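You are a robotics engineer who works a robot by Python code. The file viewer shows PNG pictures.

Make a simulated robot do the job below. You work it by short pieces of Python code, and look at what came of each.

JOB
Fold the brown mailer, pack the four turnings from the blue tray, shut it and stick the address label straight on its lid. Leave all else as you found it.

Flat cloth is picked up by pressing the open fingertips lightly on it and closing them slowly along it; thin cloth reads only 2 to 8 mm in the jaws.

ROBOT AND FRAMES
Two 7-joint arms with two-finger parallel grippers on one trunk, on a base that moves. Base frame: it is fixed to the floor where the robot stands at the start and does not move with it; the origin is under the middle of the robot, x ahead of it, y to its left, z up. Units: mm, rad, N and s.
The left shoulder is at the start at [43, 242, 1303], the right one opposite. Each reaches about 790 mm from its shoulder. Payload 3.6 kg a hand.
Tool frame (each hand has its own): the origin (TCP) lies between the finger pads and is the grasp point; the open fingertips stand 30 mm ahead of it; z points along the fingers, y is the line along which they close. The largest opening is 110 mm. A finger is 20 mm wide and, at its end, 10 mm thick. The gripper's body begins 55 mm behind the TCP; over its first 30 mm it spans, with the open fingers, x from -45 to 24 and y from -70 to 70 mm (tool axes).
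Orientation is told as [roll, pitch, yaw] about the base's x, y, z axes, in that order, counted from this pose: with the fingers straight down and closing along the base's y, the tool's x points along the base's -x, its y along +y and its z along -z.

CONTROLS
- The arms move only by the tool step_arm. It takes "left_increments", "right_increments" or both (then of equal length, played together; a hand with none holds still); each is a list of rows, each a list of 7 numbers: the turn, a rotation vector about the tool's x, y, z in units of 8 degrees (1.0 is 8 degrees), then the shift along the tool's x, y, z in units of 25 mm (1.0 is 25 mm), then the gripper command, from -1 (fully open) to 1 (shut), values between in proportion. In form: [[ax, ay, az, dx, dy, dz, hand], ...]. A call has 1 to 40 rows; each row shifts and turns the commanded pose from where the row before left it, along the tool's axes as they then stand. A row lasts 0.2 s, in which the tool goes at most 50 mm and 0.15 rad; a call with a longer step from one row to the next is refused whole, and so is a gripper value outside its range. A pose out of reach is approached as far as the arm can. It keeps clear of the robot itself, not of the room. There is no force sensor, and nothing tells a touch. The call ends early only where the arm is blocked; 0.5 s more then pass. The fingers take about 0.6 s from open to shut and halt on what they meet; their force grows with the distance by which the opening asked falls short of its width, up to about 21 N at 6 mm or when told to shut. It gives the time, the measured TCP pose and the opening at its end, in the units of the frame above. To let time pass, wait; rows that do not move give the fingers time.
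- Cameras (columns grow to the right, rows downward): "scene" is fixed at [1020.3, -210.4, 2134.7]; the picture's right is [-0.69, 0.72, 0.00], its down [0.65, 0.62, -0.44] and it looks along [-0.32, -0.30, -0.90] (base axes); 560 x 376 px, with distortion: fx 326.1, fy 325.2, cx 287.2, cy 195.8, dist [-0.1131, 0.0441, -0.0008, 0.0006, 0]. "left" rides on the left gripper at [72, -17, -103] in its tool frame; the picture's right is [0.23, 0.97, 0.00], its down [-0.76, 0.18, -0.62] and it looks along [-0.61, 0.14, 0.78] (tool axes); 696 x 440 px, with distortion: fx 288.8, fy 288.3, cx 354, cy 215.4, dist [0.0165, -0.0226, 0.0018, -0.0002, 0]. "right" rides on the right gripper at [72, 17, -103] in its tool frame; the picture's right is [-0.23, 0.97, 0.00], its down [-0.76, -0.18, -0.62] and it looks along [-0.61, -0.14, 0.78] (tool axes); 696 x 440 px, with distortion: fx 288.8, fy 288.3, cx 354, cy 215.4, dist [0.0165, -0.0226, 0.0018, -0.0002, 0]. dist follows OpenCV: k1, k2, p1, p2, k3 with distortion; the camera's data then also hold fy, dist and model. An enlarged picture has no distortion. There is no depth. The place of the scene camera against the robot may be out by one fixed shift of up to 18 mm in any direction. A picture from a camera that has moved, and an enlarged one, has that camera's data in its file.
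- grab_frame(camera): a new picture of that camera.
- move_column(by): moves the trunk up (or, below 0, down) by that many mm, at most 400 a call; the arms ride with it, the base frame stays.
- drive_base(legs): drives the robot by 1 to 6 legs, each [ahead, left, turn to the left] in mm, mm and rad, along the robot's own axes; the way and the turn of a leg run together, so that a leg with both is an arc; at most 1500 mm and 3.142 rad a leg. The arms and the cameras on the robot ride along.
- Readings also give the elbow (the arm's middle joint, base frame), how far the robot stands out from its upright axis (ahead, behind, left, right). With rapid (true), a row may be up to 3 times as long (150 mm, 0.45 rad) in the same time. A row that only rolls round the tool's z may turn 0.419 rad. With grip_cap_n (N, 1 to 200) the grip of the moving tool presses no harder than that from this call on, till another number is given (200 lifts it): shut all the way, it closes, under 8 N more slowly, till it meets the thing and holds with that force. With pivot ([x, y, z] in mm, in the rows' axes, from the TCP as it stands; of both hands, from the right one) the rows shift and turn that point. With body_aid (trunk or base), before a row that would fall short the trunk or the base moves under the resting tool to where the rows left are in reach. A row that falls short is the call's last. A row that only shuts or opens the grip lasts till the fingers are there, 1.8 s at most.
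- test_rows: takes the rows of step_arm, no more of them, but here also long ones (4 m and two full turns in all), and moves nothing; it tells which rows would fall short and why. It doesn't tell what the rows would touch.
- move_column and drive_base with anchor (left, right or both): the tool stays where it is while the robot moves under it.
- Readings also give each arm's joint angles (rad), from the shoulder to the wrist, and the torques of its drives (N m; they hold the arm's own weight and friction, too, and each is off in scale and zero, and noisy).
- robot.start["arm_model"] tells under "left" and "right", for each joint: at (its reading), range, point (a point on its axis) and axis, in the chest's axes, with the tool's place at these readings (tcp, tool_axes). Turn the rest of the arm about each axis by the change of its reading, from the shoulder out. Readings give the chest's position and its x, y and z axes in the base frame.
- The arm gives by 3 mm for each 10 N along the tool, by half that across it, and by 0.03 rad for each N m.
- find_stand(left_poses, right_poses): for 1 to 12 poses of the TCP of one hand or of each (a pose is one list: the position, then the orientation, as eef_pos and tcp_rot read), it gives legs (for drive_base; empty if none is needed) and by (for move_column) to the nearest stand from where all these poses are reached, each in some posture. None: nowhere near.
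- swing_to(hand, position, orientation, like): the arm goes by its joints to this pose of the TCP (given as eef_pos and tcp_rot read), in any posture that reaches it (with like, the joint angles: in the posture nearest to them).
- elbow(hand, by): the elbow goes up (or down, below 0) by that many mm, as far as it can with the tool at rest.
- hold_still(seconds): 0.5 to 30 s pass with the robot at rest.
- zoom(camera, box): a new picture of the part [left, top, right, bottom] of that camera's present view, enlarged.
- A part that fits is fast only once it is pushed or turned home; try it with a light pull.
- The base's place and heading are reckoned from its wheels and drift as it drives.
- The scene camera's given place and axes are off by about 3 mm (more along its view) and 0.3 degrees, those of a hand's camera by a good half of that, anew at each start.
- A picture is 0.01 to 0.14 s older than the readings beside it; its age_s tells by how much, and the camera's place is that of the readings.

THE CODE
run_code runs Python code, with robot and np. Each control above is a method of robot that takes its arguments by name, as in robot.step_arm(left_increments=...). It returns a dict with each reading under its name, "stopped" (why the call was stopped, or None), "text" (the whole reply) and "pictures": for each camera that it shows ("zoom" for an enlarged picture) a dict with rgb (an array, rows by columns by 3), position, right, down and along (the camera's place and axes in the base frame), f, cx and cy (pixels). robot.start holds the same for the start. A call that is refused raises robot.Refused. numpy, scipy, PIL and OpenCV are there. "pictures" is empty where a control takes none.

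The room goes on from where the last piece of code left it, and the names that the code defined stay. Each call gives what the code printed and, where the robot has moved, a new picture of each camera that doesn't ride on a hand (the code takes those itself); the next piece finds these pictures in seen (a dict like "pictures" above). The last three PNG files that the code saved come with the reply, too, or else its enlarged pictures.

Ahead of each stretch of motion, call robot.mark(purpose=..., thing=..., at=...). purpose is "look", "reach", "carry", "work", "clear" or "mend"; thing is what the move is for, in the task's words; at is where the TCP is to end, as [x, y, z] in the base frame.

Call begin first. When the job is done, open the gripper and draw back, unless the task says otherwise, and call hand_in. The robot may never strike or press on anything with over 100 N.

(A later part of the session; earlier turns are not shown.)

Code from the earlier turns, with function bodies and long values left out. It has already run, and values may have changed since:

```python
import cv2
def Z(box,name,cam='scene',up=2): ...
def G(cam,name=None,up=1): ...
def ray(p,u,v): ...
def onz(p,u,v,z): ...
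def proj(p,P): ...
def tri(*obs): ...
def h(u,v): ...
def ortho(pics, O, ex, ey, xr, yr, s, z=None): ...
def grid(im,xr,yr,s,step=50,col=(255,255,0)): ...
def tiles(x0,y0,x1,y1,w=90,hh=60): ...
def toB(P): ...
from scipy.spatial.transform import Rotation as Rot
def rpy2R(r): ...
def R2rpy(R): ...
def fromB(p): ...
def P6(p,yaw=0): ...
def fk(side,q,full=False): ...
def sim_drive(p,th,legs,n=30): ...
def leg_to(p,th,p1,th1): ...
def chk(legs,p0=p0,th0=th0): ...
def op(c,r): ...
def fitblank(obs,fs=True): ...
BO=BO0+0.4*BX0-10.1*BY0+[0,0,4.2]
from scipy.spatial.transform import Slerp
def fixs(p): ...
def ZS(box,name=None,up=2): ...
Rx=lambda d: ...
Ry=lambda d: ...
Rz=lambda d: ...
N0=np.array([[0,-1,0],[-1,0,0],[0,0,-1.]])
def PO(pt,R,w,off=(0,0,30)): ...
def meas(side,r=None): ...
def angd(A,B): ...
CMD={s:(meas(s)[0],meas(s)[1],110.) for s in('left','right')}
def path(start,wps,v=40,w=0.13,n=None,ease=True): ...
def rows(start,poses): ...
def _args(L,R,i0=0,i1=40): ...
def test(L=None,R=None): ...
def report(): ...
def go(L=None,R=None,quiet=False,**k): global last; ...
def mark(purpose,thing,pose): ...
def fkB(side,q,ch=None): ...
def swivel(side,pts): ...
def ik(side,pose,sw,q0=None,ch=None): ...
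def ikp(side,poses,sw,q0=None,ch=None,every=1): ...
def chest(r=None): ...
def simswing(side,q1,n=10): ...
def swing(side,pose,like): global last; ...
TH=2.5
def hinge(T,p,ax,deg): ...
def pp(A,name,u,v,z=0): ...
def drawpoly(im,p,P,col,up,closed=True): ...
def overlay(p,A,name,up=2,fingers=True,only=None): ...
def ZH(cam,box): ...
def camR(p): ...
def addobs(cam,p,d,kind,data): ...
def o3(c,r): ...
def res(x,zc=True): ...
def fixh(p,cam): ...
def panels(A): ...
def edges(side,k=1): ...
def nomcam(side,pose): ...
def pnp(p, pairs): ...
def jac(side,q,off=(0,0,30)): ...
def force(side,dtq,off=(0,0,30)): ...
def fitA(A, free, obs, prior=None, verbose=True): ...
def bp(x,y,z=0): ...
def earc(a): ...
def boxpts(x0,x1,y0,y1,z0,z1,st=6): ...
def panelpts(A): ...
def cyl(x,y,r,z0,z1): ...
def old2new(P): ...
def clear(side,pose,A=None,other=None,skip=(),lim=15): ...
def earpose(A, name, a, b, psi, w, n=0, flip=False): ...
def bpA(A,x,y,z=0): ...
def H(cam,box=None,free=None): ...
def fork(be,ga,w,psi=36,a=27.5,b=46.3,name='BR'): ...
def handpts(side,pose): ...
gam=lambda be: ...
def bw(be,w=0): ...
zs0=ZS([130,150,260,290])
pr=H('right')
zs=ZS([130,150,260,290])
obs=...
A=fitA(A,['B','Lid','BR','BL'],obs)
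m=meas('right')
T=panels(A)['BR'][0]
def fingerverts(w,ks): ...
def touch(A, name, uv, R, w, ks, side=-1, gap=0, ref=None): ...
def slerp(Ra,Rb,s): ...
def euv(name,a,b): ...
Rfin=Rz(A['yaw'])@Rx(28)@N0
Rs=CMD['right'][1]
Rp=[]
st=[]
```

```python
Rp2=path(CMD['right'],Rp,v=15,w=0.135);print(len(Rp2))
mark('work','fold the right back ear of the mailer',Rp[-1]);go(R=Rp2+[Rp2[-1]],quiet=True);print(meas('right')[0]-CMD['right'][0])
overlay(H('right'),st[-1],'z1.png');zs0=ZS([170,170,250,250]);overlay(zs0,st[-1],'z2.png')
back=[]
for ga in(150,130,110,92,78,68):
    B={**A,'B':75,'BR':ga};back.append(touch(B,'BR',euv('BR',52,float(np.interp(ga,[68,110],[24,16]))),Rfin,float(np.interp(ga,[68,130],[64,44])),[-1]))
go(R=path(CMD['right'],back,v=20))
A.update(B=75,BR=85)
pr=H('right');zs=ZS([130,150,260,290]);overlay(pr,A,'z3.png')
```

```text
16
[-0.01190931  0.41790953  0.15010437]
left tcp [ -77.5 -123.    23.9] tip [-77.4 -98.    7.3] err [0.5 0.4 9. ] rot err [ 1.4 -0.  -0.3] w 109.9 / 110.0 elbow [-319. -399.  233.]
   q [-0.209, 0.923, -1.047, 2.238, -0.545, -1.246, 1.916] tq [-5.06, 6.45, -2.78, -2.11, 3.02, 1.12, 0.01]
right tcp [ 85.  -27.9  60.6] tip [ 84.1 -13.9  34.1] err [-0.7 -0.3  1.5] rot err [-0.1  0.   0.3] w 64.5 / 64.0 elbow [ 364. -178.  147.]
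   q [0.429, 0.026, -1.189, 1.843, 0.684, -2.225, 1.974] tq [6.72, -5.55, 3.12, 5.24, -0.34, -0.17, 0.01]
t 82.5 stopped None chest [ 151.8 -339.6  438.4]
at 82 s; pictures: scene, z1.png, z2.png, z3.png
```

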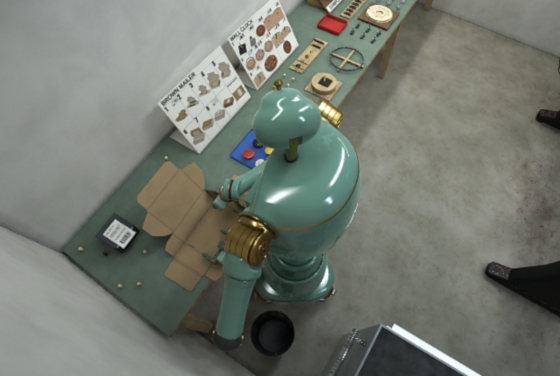

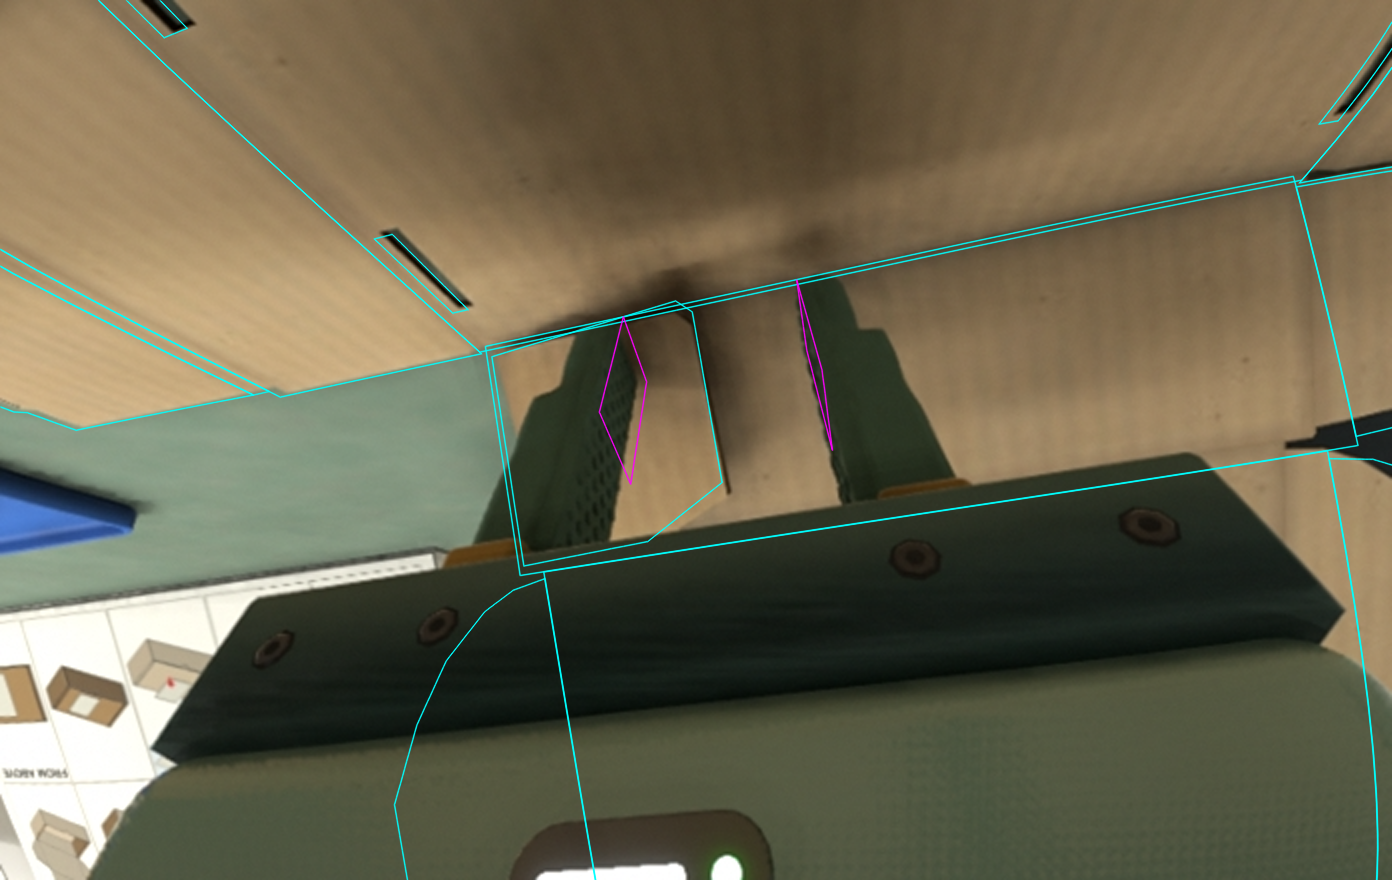

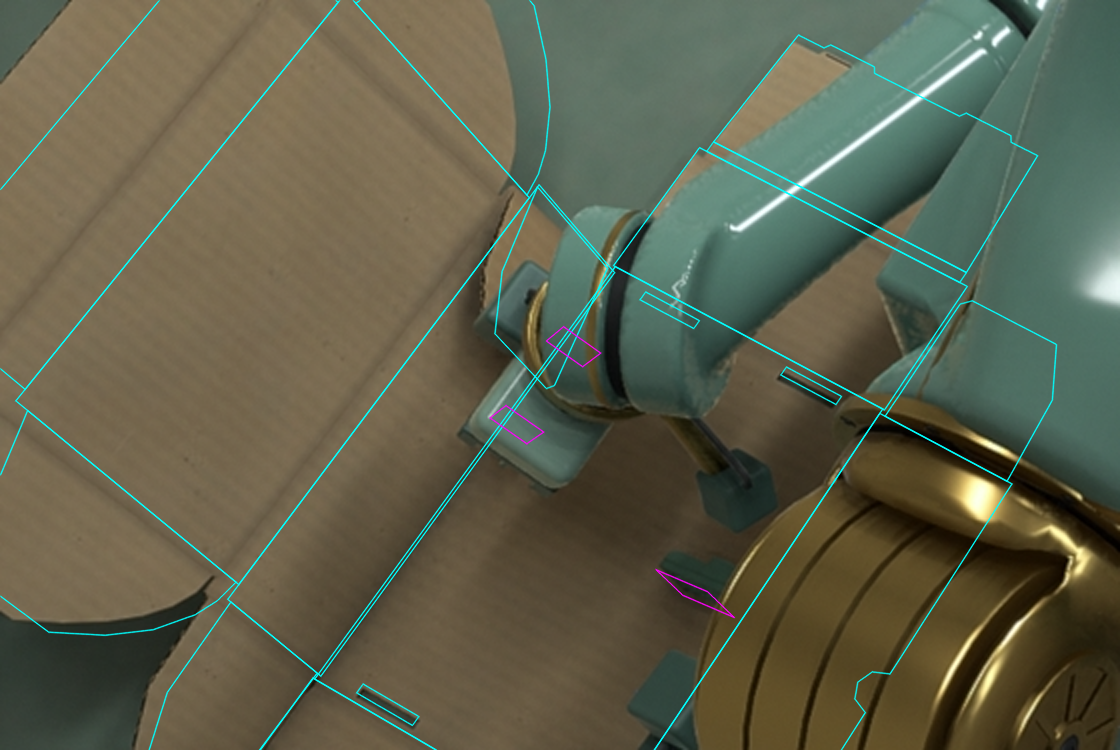

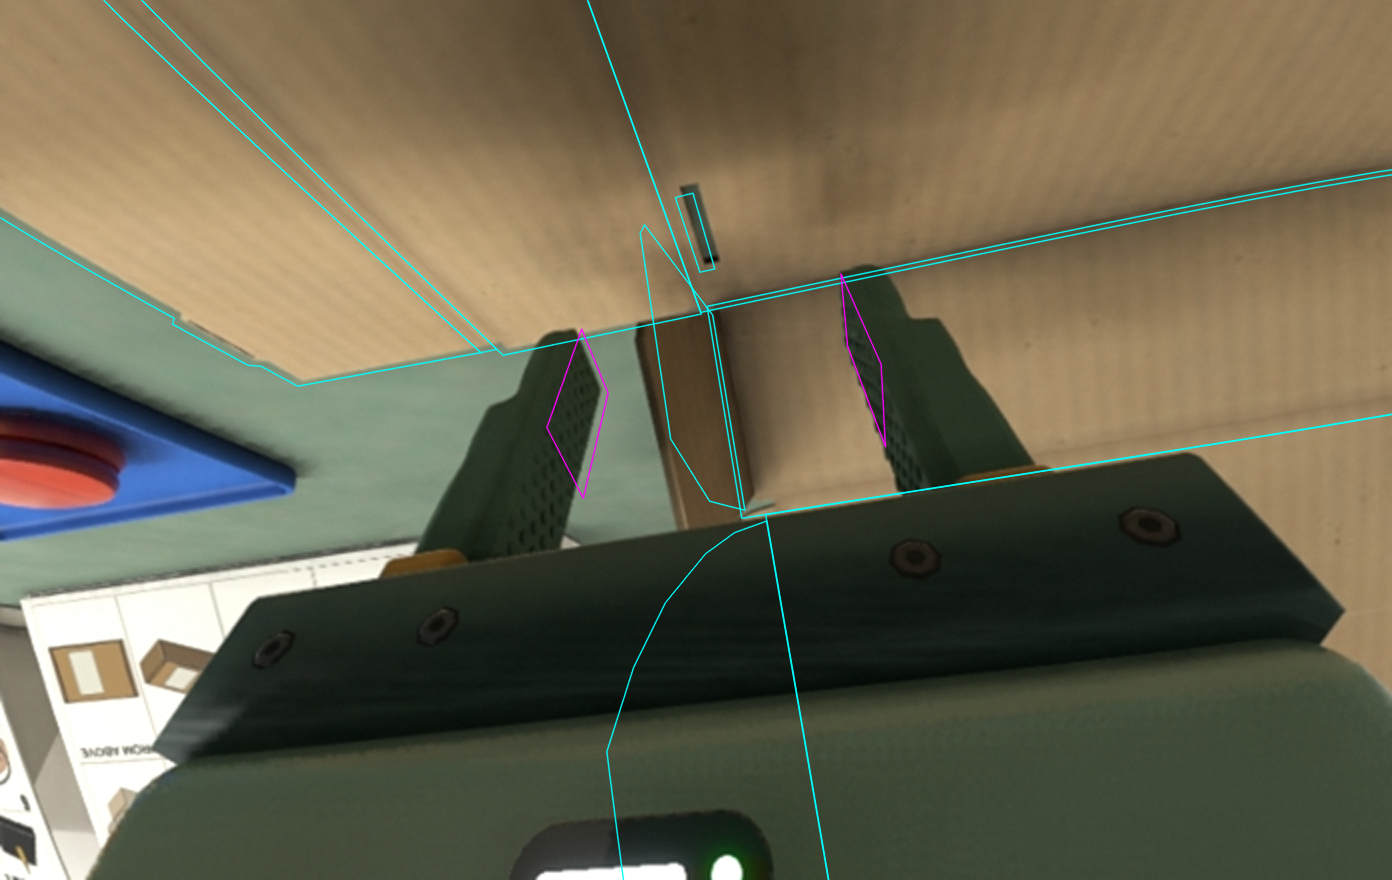

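```python
overlay(zs,None,'z1.png',fingers=False)
zr=H('right',[290,140,410,280]);overlay(zr,None,'z2.png',fingers=False)
```

```text
at 82 s; pictures: z1.png, z2.png
```

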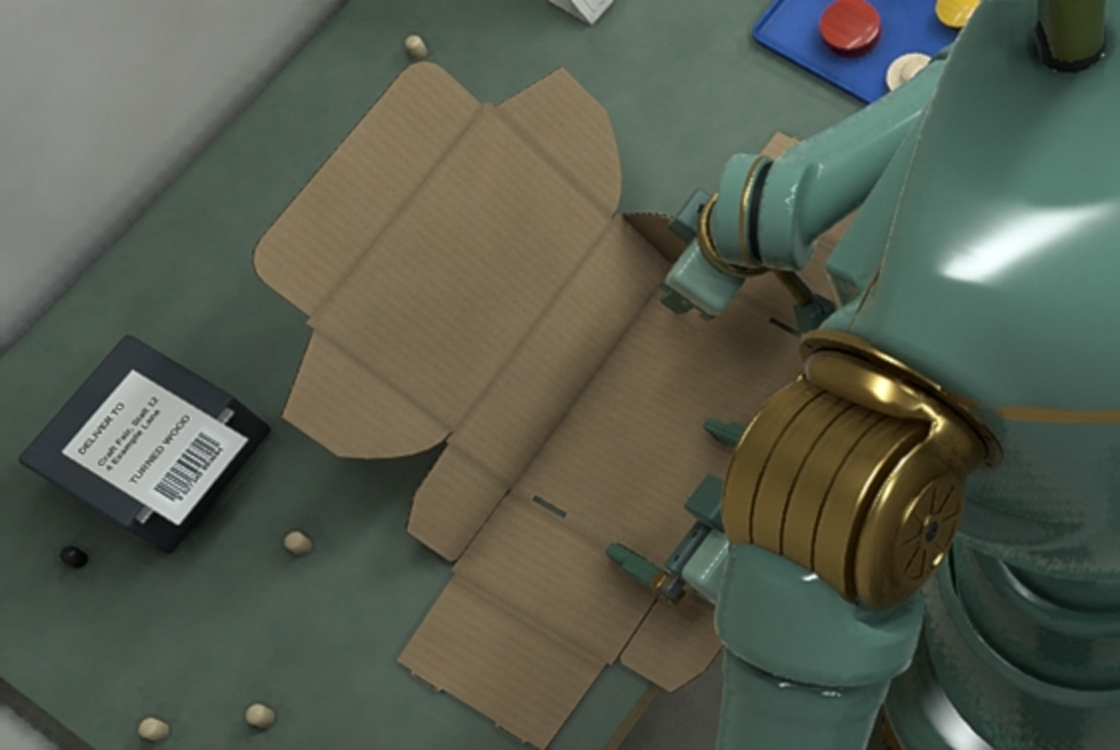

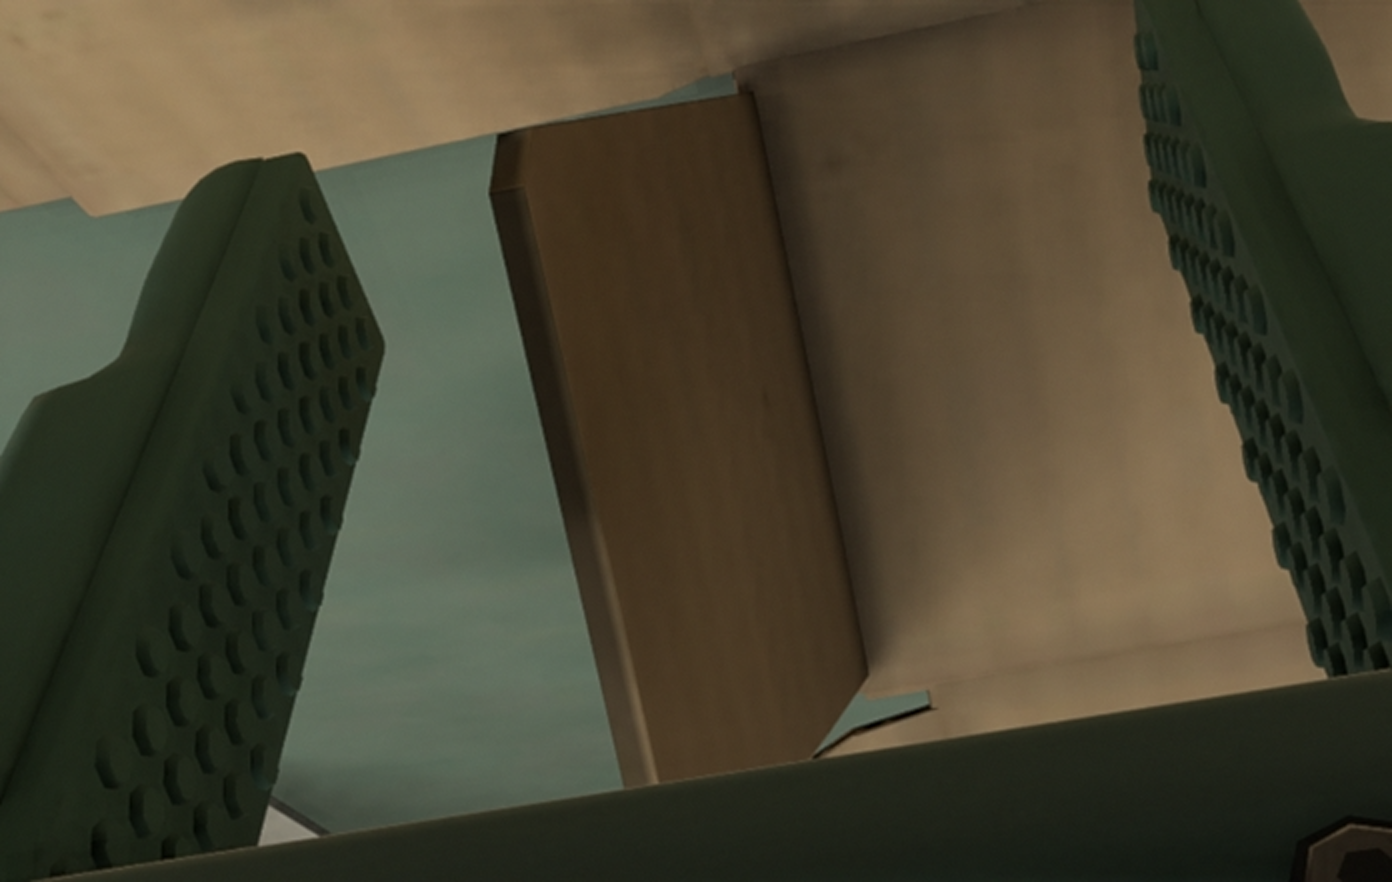

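```python
obs=[(zs,h(487,102),'Lid',(104.5,288)),(zs,h(306,323),'Lid',(-104.5,288)),(zs,h(562,67),'LR',(165,259.5)),(zs,h(282,413),'LL',(-165,259.5)),(zs,h(338,457),'LL',(-165,207.5)),(zs,h(450,435),'B',(-104.5,145)),(zs,h(614,214),'B',(104.5,145)),
     (zs,h(407,527),'BL',(-180.7,126.3)),(zs,h(398,660),'IL',(-260.5,67.7)),(zs,h(535,497),'floor',(-108.3,54)),(zs,h(565,516),'floor',(-108.3,24)),(zs,h(780,132),'IR',(260.5,67.7)),
     (zr,h(490,191),'BR',(180.7,80.8,-2.5)),(zr,h(523,187),'BR',(180.7,80.8,0)),(zr,h(90,216),'SR',(185.8,74.8)),(zr,h(930,692),'B',(104.5,144)),(pr,h(690,185),'floor',(108.3,24)),(pr,h(710,262),'floor',(108.3,54))]
A=fitA(A,['x','y','yaw','B','Lid','BR','BL'],obs);overlay(zs,A,'z1.png');overlay(pr,A,'z2.png')
```

```text
{'x': -22.5, 'y': -60.8, 'yaw': 3.4, 'B': 54.9, 'Lid': -0.3, 'BR': 80.8, 'BL': -3.6} res [ 2.6  0.5  1.1 -0.1  0.5  0.3  2.   0.6  1.  -2.4 -0.2 -0.3  0.1  0.9  0.5  2.  -0.8 -0.2 -1.4 -2.  -1.4 -3.4 -0.2 -0.2 -2.4 -0.1  0.  -0.9 -0.5 -0.3  0.2 -1.  -0.4  1.8  0.4  0.9 -0.   0.4  0.5
 -0.   0.3  0.4  0.9  0.1  0.8  0.9  0.  -0.   0.5  0.4  0.4 -0.3  0.6  0.7]
at 82 s; pictures: z1.png, z2.png
```

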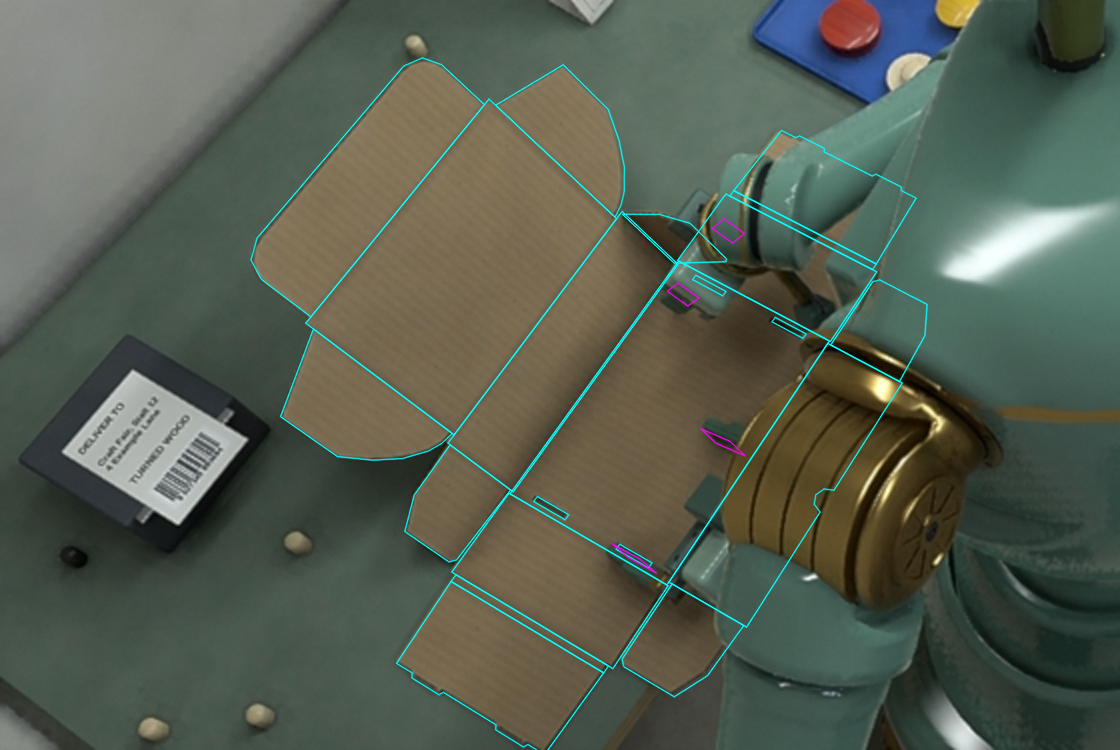

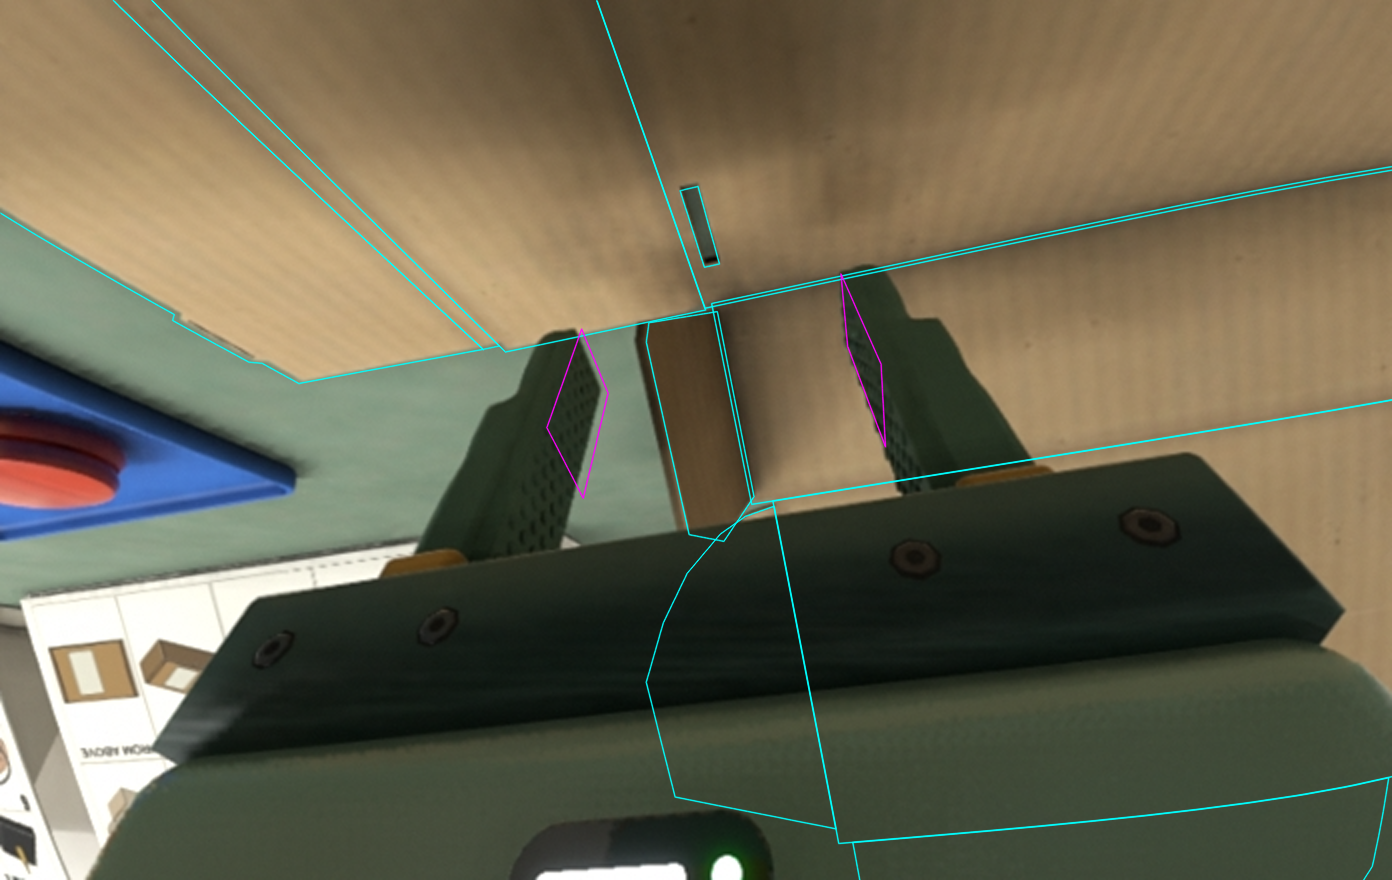

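```python
Y_=lambda:Rz(A['yaw'])
def lp(x,y,z,R,w,off=(0,0,30)): return PO(bpA(A,x,y,z),Y_()@R,w,off)
Rp=path(CMD['right'],[lp(106,-2,30,Rx(22)@N0,70),lp(72,-6,24,Rx(10)@N0,88),lp(46,14,8,N0,100)],v=25)+[lp(45,15,z,N0,100) for z in(1,-4,-8.5)]
for p in Rp: print(clear('right',p,A,meas('left'),skip=('floor',),lim=7),end=' ')
test(None,Rp);RpH=Rp
Rh=lp(45,15,-1,N0,100)
tF=lambda be:float(np.interp(be,[0,20,60,100,130],[68,68,56,42,32]))
def fw(be,gap=0,r=54): return touch({**A,'F':be},'F',(-68,-74.4-r),Y_()@Rx(tF(be))@N0,0,[-1,1],gap=gap,ref=(-10,0,30))
u0=fw(0,4)
ap=[lp(-62,-62,22,Rx(57)@N0,95),lp(-66,-135,22,Rx(63)@N0,40),lp(-68,-166,4,Rx(67)@N0,5),lp(-68,-160,-19,Rx(68)@N0,0),u0]
Lp=path(CMD['left'],ap,v=28)
for p in Lp: print(np.round(p[0]),clear('left',p,A,Rh,skip=('floor',),lim=7))
Lw=[fw(be) for be in range(4,131,9)]
for be,p in zip(range(4,131,9),Lw): print(be,np.round(p[0]),clear('left',p,{**A,'F':be},Rh,skip=('f+:F','f-:F'),lim=10),clear('right',Rh,{**A,'F':be},None,skip=('floor','SR','BR'),lim=15)[2:])
ikp('left',Lp+Lw,50,every=5)
```

```text
[] [] [] [] [] [] [] ['f+-table 4.6', 'f--table 4.6'] ['f+-table -0.4', 'f--table -0.4'] ['f+-table -4.9', 'f--table -4.9'] TEST 10 rows: every row is in reach
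[ -79. -132.   25.] ['f+-table 3.8', 'f+-SL 1', 'f--table 3.7']
[ -79. -151.   38.] []
[ -79. -173.   38.] []
[ -79. -198.   37.] []
[ -79. -222.   36.] []
[ -79. -247.   29.] []
[ -79. -258.   11.] []
[ -79. -250.   -9.] []
[ -80. -234.  -11.] ['f+-F 7', 'f--F 7']
[ -81. -225.  -12.] ['f+-F 4', 'f--F 4']
4 [ -81. -225.   -3.] [] []
13 [ -81. -224.    9.] [] []
22 [ -81. -221.   20.] [] []
31 [ -81. -217.   29.] [] []
40 [ -82. -212.   37.] [] []
49 [ -82. -206.   45.] [] []
58 [ -82. -199.   52.] [] []
67 [ -83. -191.   57.] [] []
76 [ -83. -183.   62.] [] []
85 [ -84. -174.   65.] [] []
94 [ -84. -165.   67.] [] []
103 [ -85. -155.   67.] [] []
112 [ -86. -146.   66.] [] []
121 [ -86. -138.   64.] [] []
130 [ -87. -130.   61.] [] []
0 [-0.26  0.91 -1.    2.26 -0.54 -1.26  1.9 ] err 0.0 sw 50 elbow [-318. -411.  234.]
5 [ 0.43  0.81 -2.31  2.14 -0.24 -2.43  3.  ] err 0.0 sw -52 elbow [-307. -293.  215.]
10 [ 0.42  0.78 -2.24  2.   -0.3  -2.32  3.  ] err 0.0 sw -50 elbow [-298. -290.  208.]
15 [ 0.69  0.81 -2.43  2.31 -0.03 -2.42  3.  ] err 0.1 sw -31 elbow [-312. -240.  240.]
20 [-0.41  0.96 -0.86  2.51 -0.2  -1.44  1.74] err 2.9 sw 45 elbow [-327. -432.  253.]
21 [-0.49  0.86 -0.69  2.51 -0.08 -1.4   1.55] err 6.3 sw 42 elbow [-307. -452.  240.]
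22 [-0.46  0.82 -0.63  2.51  0.07 -1.45  1.47] err 6.9 sw 43 elbow [-299. -448.  230.]
23 [-0.38  0.82 -0.63  2.51  0.22 -1.54  1.46] err 4.7 sw 45 elbow [-299. -433.  223.]
24 [-0.28  0.85 -0.67  2.51  0.37 -1.63  1.52] err 0.0 sw 50 elbow [-308. -409.  223.]
at 82 s; pictures: scene
```

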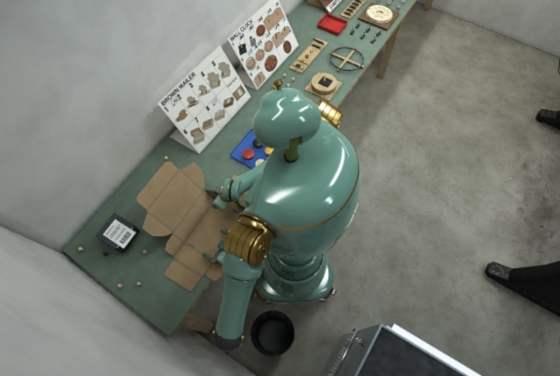

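```python
tF=lambda be:float(np.interp(be,[0,60,100,130],[68,66,61,56]))
Lw=[fw(be) for be in range(4,131,9)]
for be,p in zip(range(4,131,9),Lw):
    c=clear('left',p,{**A,'F':be},Rh,skip=('f+:F','f-:F'),lim=12)
    if c: print(be,c)
test(Lp+Lw,None)
mark('work','hold the floor of the mailer',RpH[-1]);go(R=RpH)
pr=H('right');overlay(pr,A,'z1.png')
test(Lp+Lw,None)
```

```text
TEST 25 rows: every row is in reach
left tcp [ -76.1 -121.5   23.4] tip [-76.  -96.5   6.9] err [1.9 1.8 8.5] rot err [ 1.6 -0.  -0.3] w 109.9 / 110.0 elbow [-319. -399.  233.]
   q [-0.209, 0.923, -1.047, 2.234, -0.545, -1.244, 1.918] tq [-5.03, 6.93, -2.71, -1.69, 2.91, 1.15, 0.03]
right tcp [ 18.4 -42.8  28.7] tip [ 18.4 -42.6  -1.3] err [-3.1  0.4  7.2] rot err [0.4 0.  0.2] w 103.6 / 100.0 elbow [ 289. -140.  188.]
   q [0.602, -0.202, -1.126, 1.368, 1.19, -2.213, 1.984] tq [4.75, -3.48, 0.95, 0.36, -0.19, 0.48, -0.09]
t 85.7 stopped None chest [ 152.2 -340.5  439.7]
TEST 25 rows: every row is in reach
at 86 s; pictures: scene, z1.png
```

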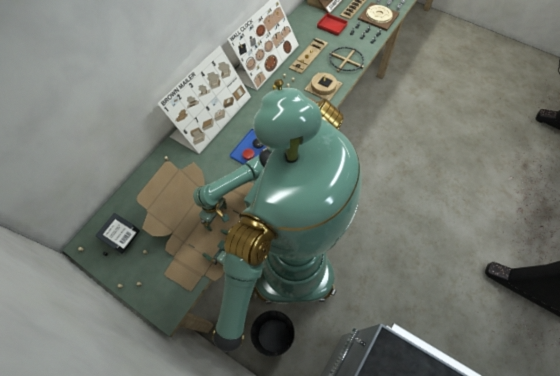

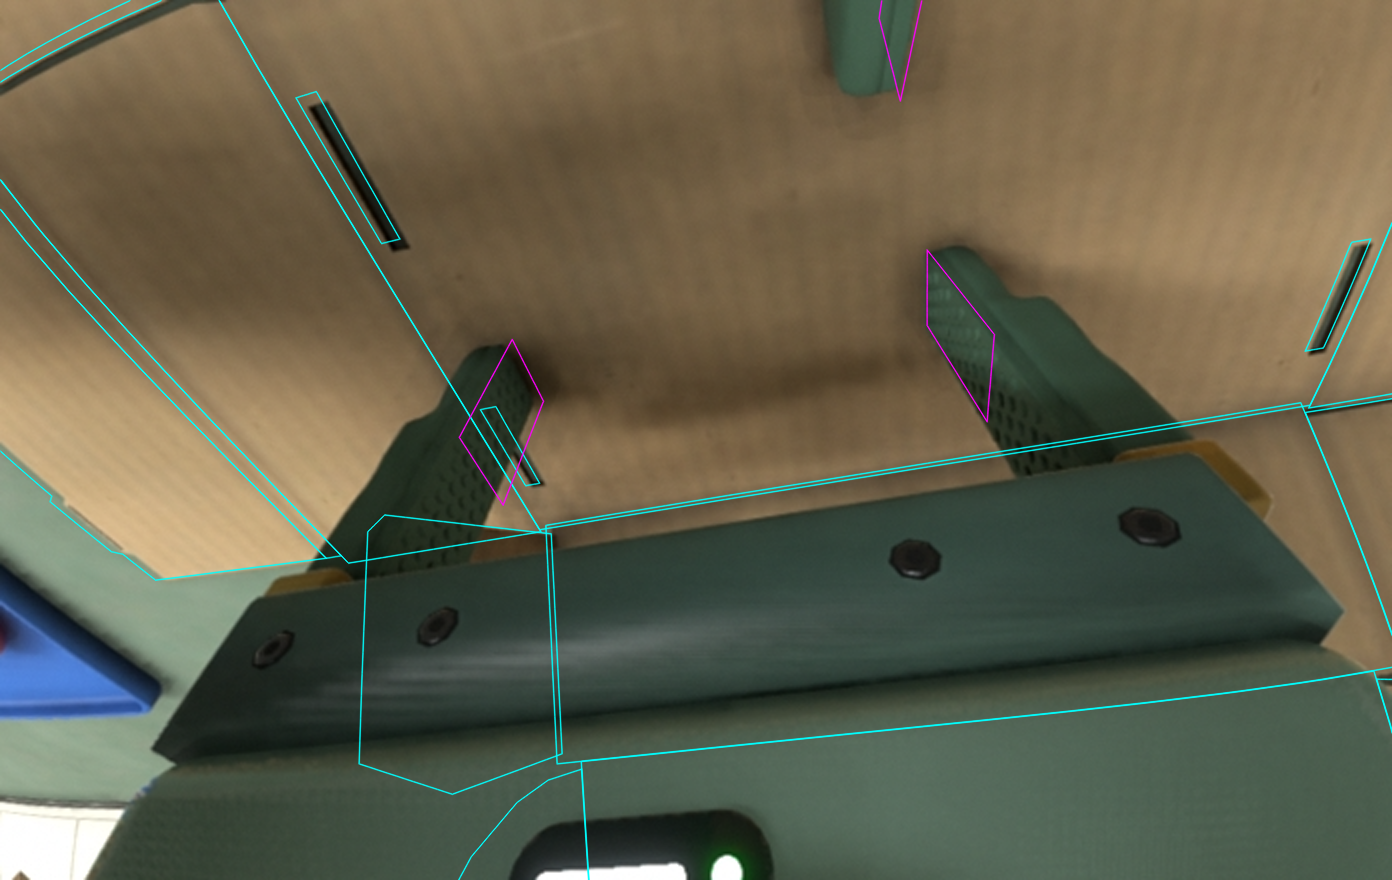

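```python
A.update(x=-23.8,y=-59.5,yaw=3.7)
ap=[lp(-62,-62,22,Rx(57)@N0,95),lp(-66,-135,22,Rx(63)@N0,40),lp(-68,-168,4,Rx(67)@N0,3),lp(-68,-160,-19,Rx(68)@N0,0)]
Lp=path(CMD['left'],ap,v=28)
mark('reach','front wall of the mailer',Lp[-1]);go(Lp)
pl=H('left');pr=H('right');overlay(pl,A,'z1.png');overlay(pr,A,'z2.png')
```

```text
left tcp [ -78.2 -251.6   -7.2] tip [ -79.9 -223.8  -18.4] err [ 1.3 -0.3  0.6] rot err [ 0.  -0.1 -0.1] w 0.2 / 0.0 elbow [-296. -466.  237.]
   q [-0.496, 0.84, -1.166, 1.946, -1.155, -1.492, 2.489] tq [-3.8, 4.44, -1.14, 4.34, -0.77, -0.61, 0.09]
right tcp [ 17.9 -42.6  27.7] tip [ 17.9 -42.7  -2.3] err [-3.6  0.6  6.2] rot err [-0.1  0.1  0.3] w 101.2 / 100.0 elbow [ 288. -141.  186.]
   q [0.604, -0.204, -1.124, 1.365, 1.194, -2.213, 1.981] tq [4.76, -2.61, 1.33, 0.42, -0.39, 0.22, -0.03]
t 88.5 stopped None chest [ 151.2 -338.8  439.5]
at 89 s; pictures: scene, z1.png, z2.png
```

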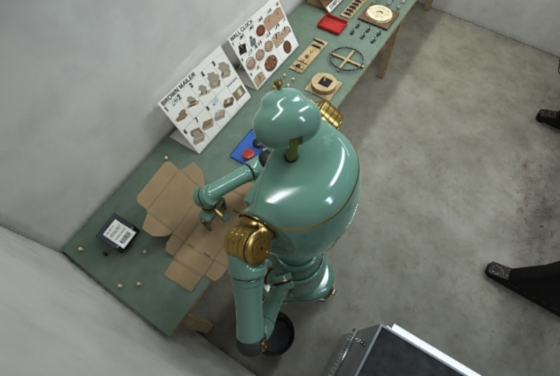

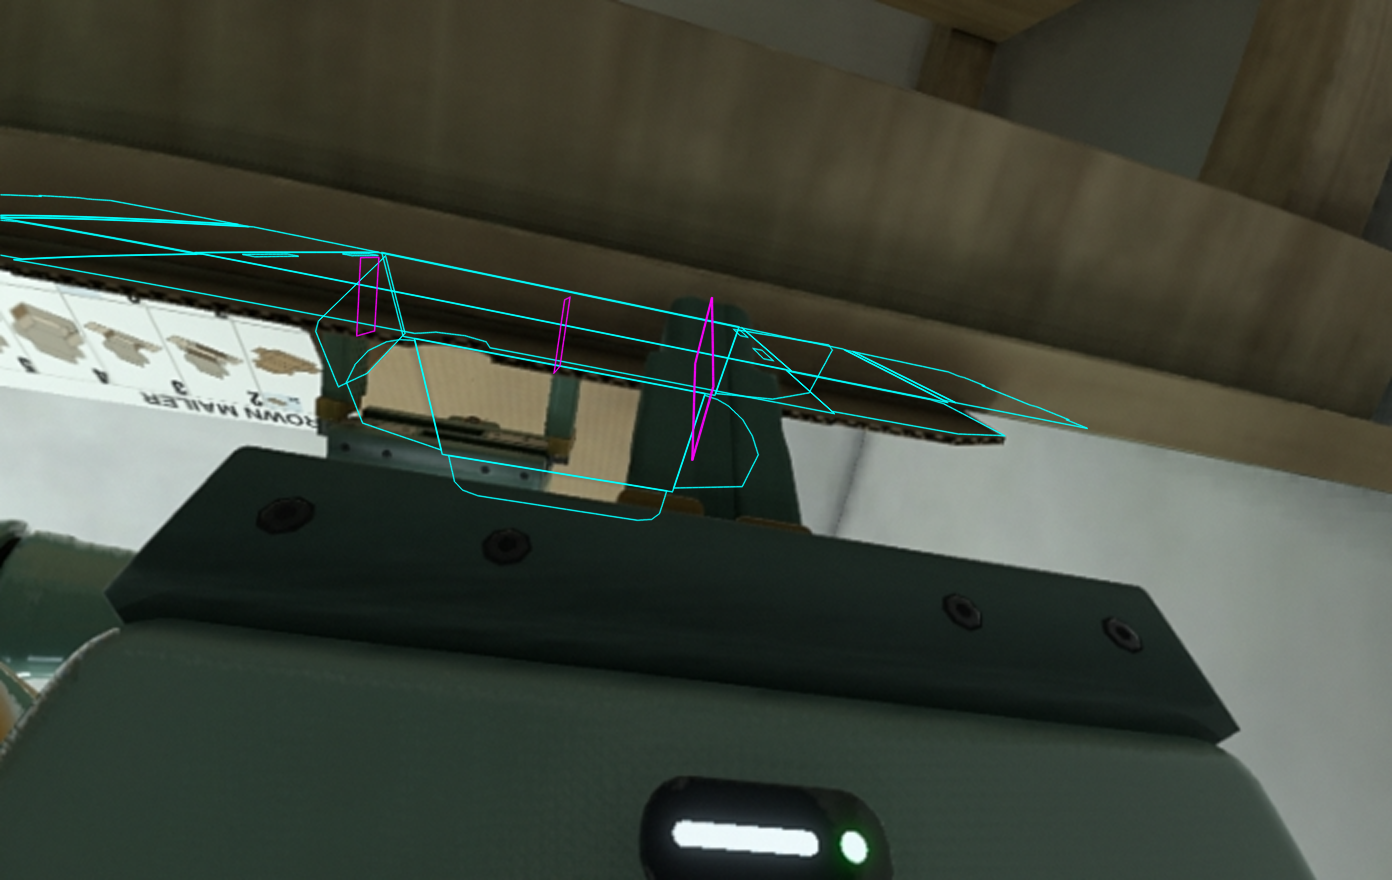

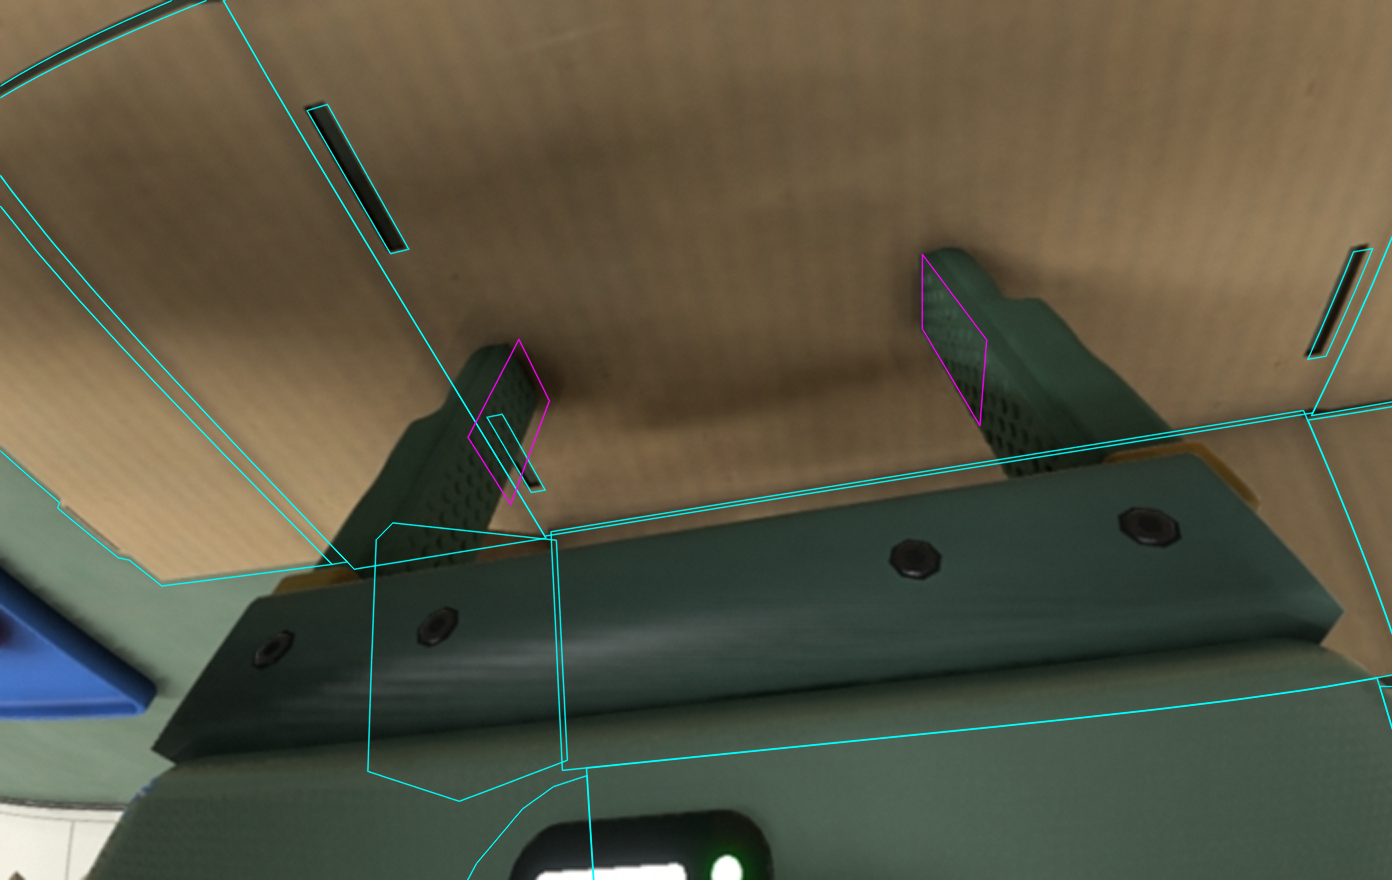

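```python
print('bench edge',toB(onz(pl,*h(1250,467),BO[2]-3.6)))
Lw=path(CMD['left'],[fw(0,4)]+[fw(be) for be in range(6,133,9)],v=13)
back=path(Lw[-1],[fw(be) for be in(118,100,85)]+[fw(72,3)],v=18)
test(Lw+back);mark('work','fold the front wall of the mailer',Lw[-1]);go(Lw+[Lw[-1]],quiet=True)
overlay(H('right'),{**A,'F':132},'z1.png');overlay(H('left'),{**A,'F':132},'z2.png')
go(back);A['F']=80
pl=H('left');overlay(pl,A,'z3.png')
```

```text
bench edge [-325.4256437  -185.70161592   -3.6       ]
TEST 21 rows: every row is in reach
left tcp [ -84.9 -190.1   52.1] tip [ -86.6 -163.    39.3] err [-1.4  0.1 -0.2] rot err [ 0.2  0.2 -0.2] w 0.2 / 0.0 elbow [-320. -440.  256.]
   q [-0.443, 0.955, -1.082, 2.272, -0.906, -1.422, 2.183] tq [-2.08, 5.02, -0.1, 5.34, -0.84, -0.55, 0.1]
right tcp [ 18.4 -42.5  28.4] tip [ 18.4 -42.3  -1.6] err [-3.1  0.7  6.9] rot err [ 0.3 -0.  -0.1] w 100.9 / 100.0 elbow [ 288. -138.  185.]
   q [0.602, -0.204, -1.124, 1.367, 1.189, -2.213, 1.99] tq [3.58, -1.75, 0.67, 0.24, 0.04, -0.04, -0.34]
t 93.4 stopped None chest [ 150.7 -338.5  439.3]
at 93 s; pictures: scene, z1.png, z2.png, z3.png
```

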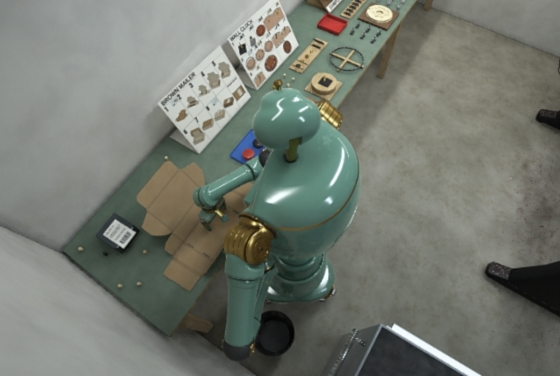

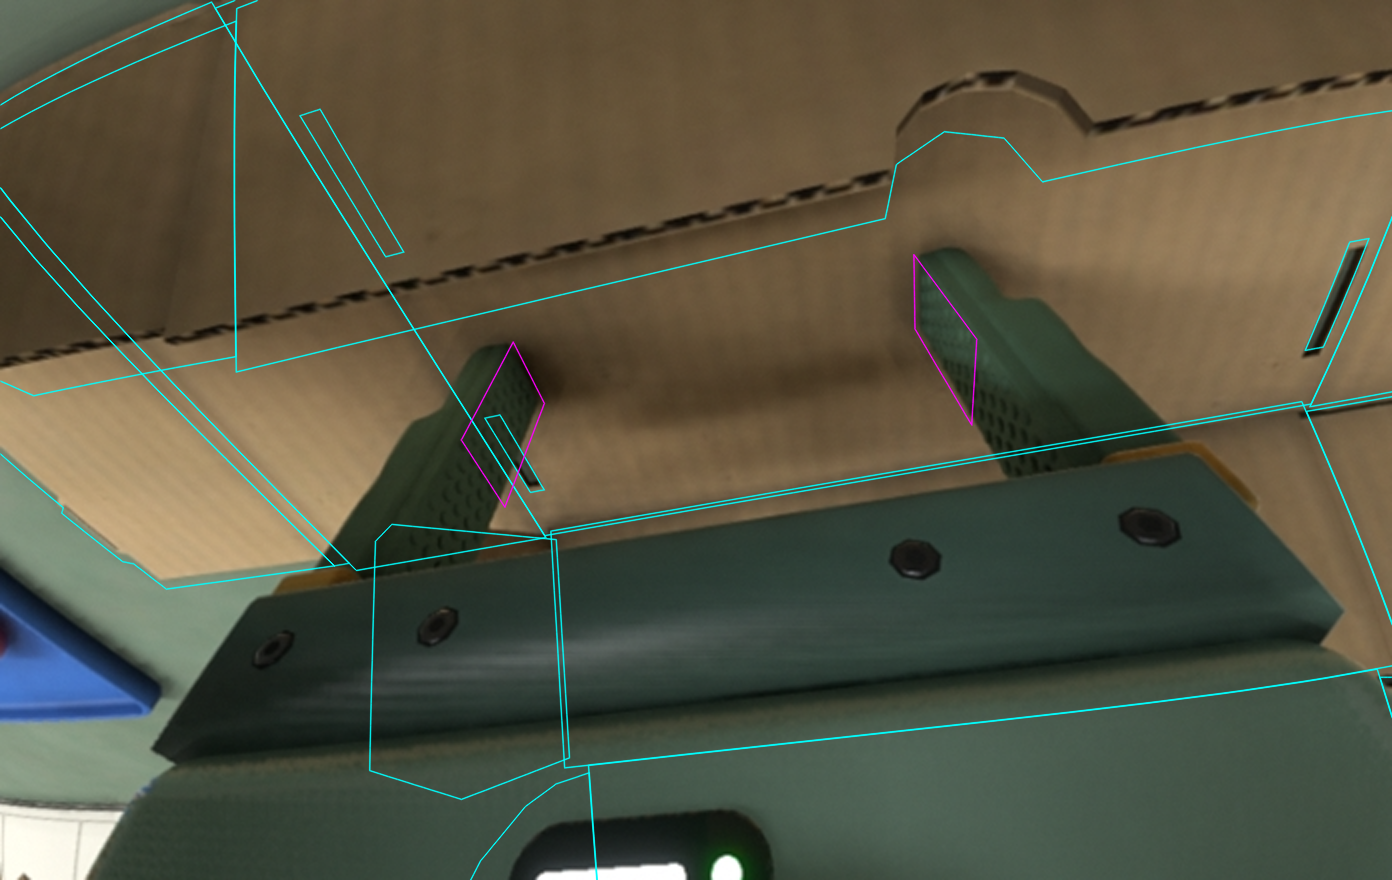

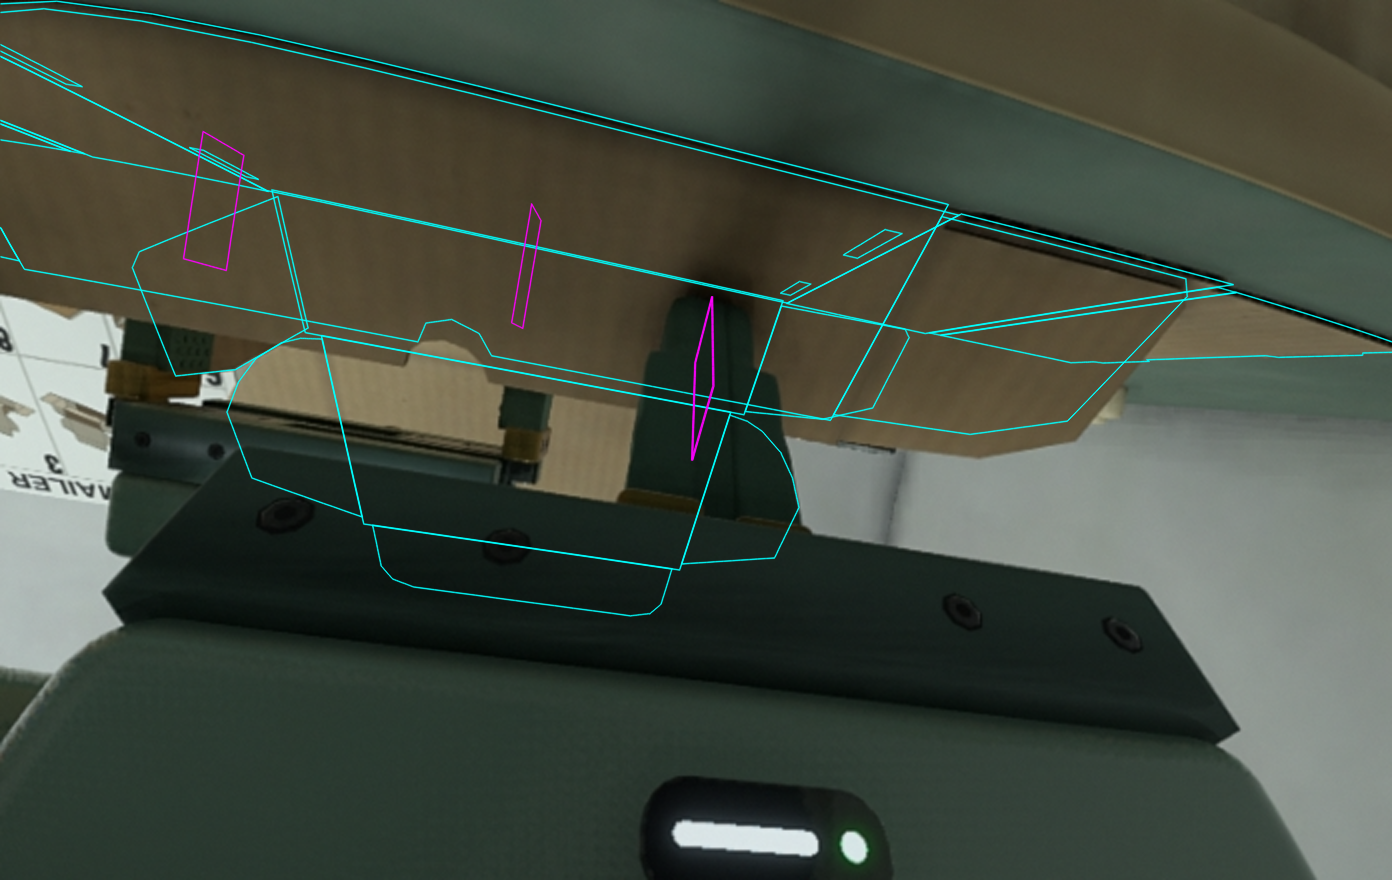

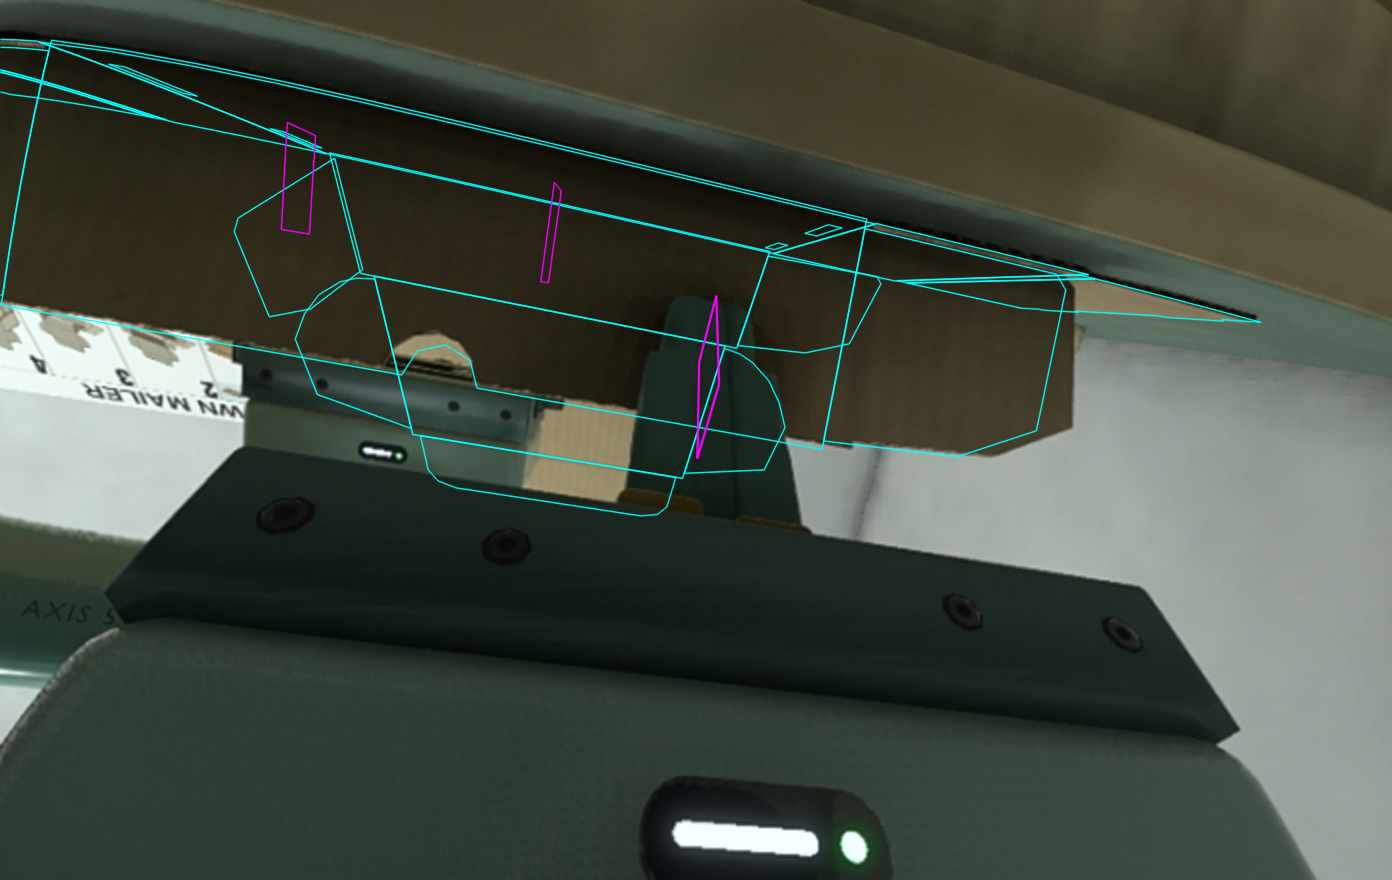

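```python
obs=[(pl,h(851,448),'F',(-112,-144.3,-1.2)),(pl,h(991,457),'FL',(-156,-139,-1.2)),(pl,h(1073,428),'FL',(-180.7,-126.3,-1.2)),(pl,h(1074,288),'FL',(-180.7,-80.8,-1.2)),(pl,h(476,384),'F',(-10,-144.3,-1.2)),(pl,h(387,366),'F',(10,-144.3,-1.2))]
A=fitA(A,['F','FL','x'],obs,{'x':2});m=meas('left');T=panels(A)['F'][0]
print(min(-(np.linalg.inv(T)@np.r_[m[0]+m[1]@v,1])[2]-2.5 for v in fingerverts(0,[1,-1]) if v[2]>0))
overlay(pl,A,'z3.png');overlay(H('right'),A,'z2.png')
```

```text
{'F': 67.7, 'FL': 0.5, 'x': -26.2} res [ 0.3 -0.   0.8 -0.6 -0.5  0.2  0.3  0.2  1.  -0.7 -0.5  0.4  1.4 -0.2 -0.1  0.  -0.1  0.5]
-1.0597631747032707
at 93 s; pictures: z3.png, z2.png
```

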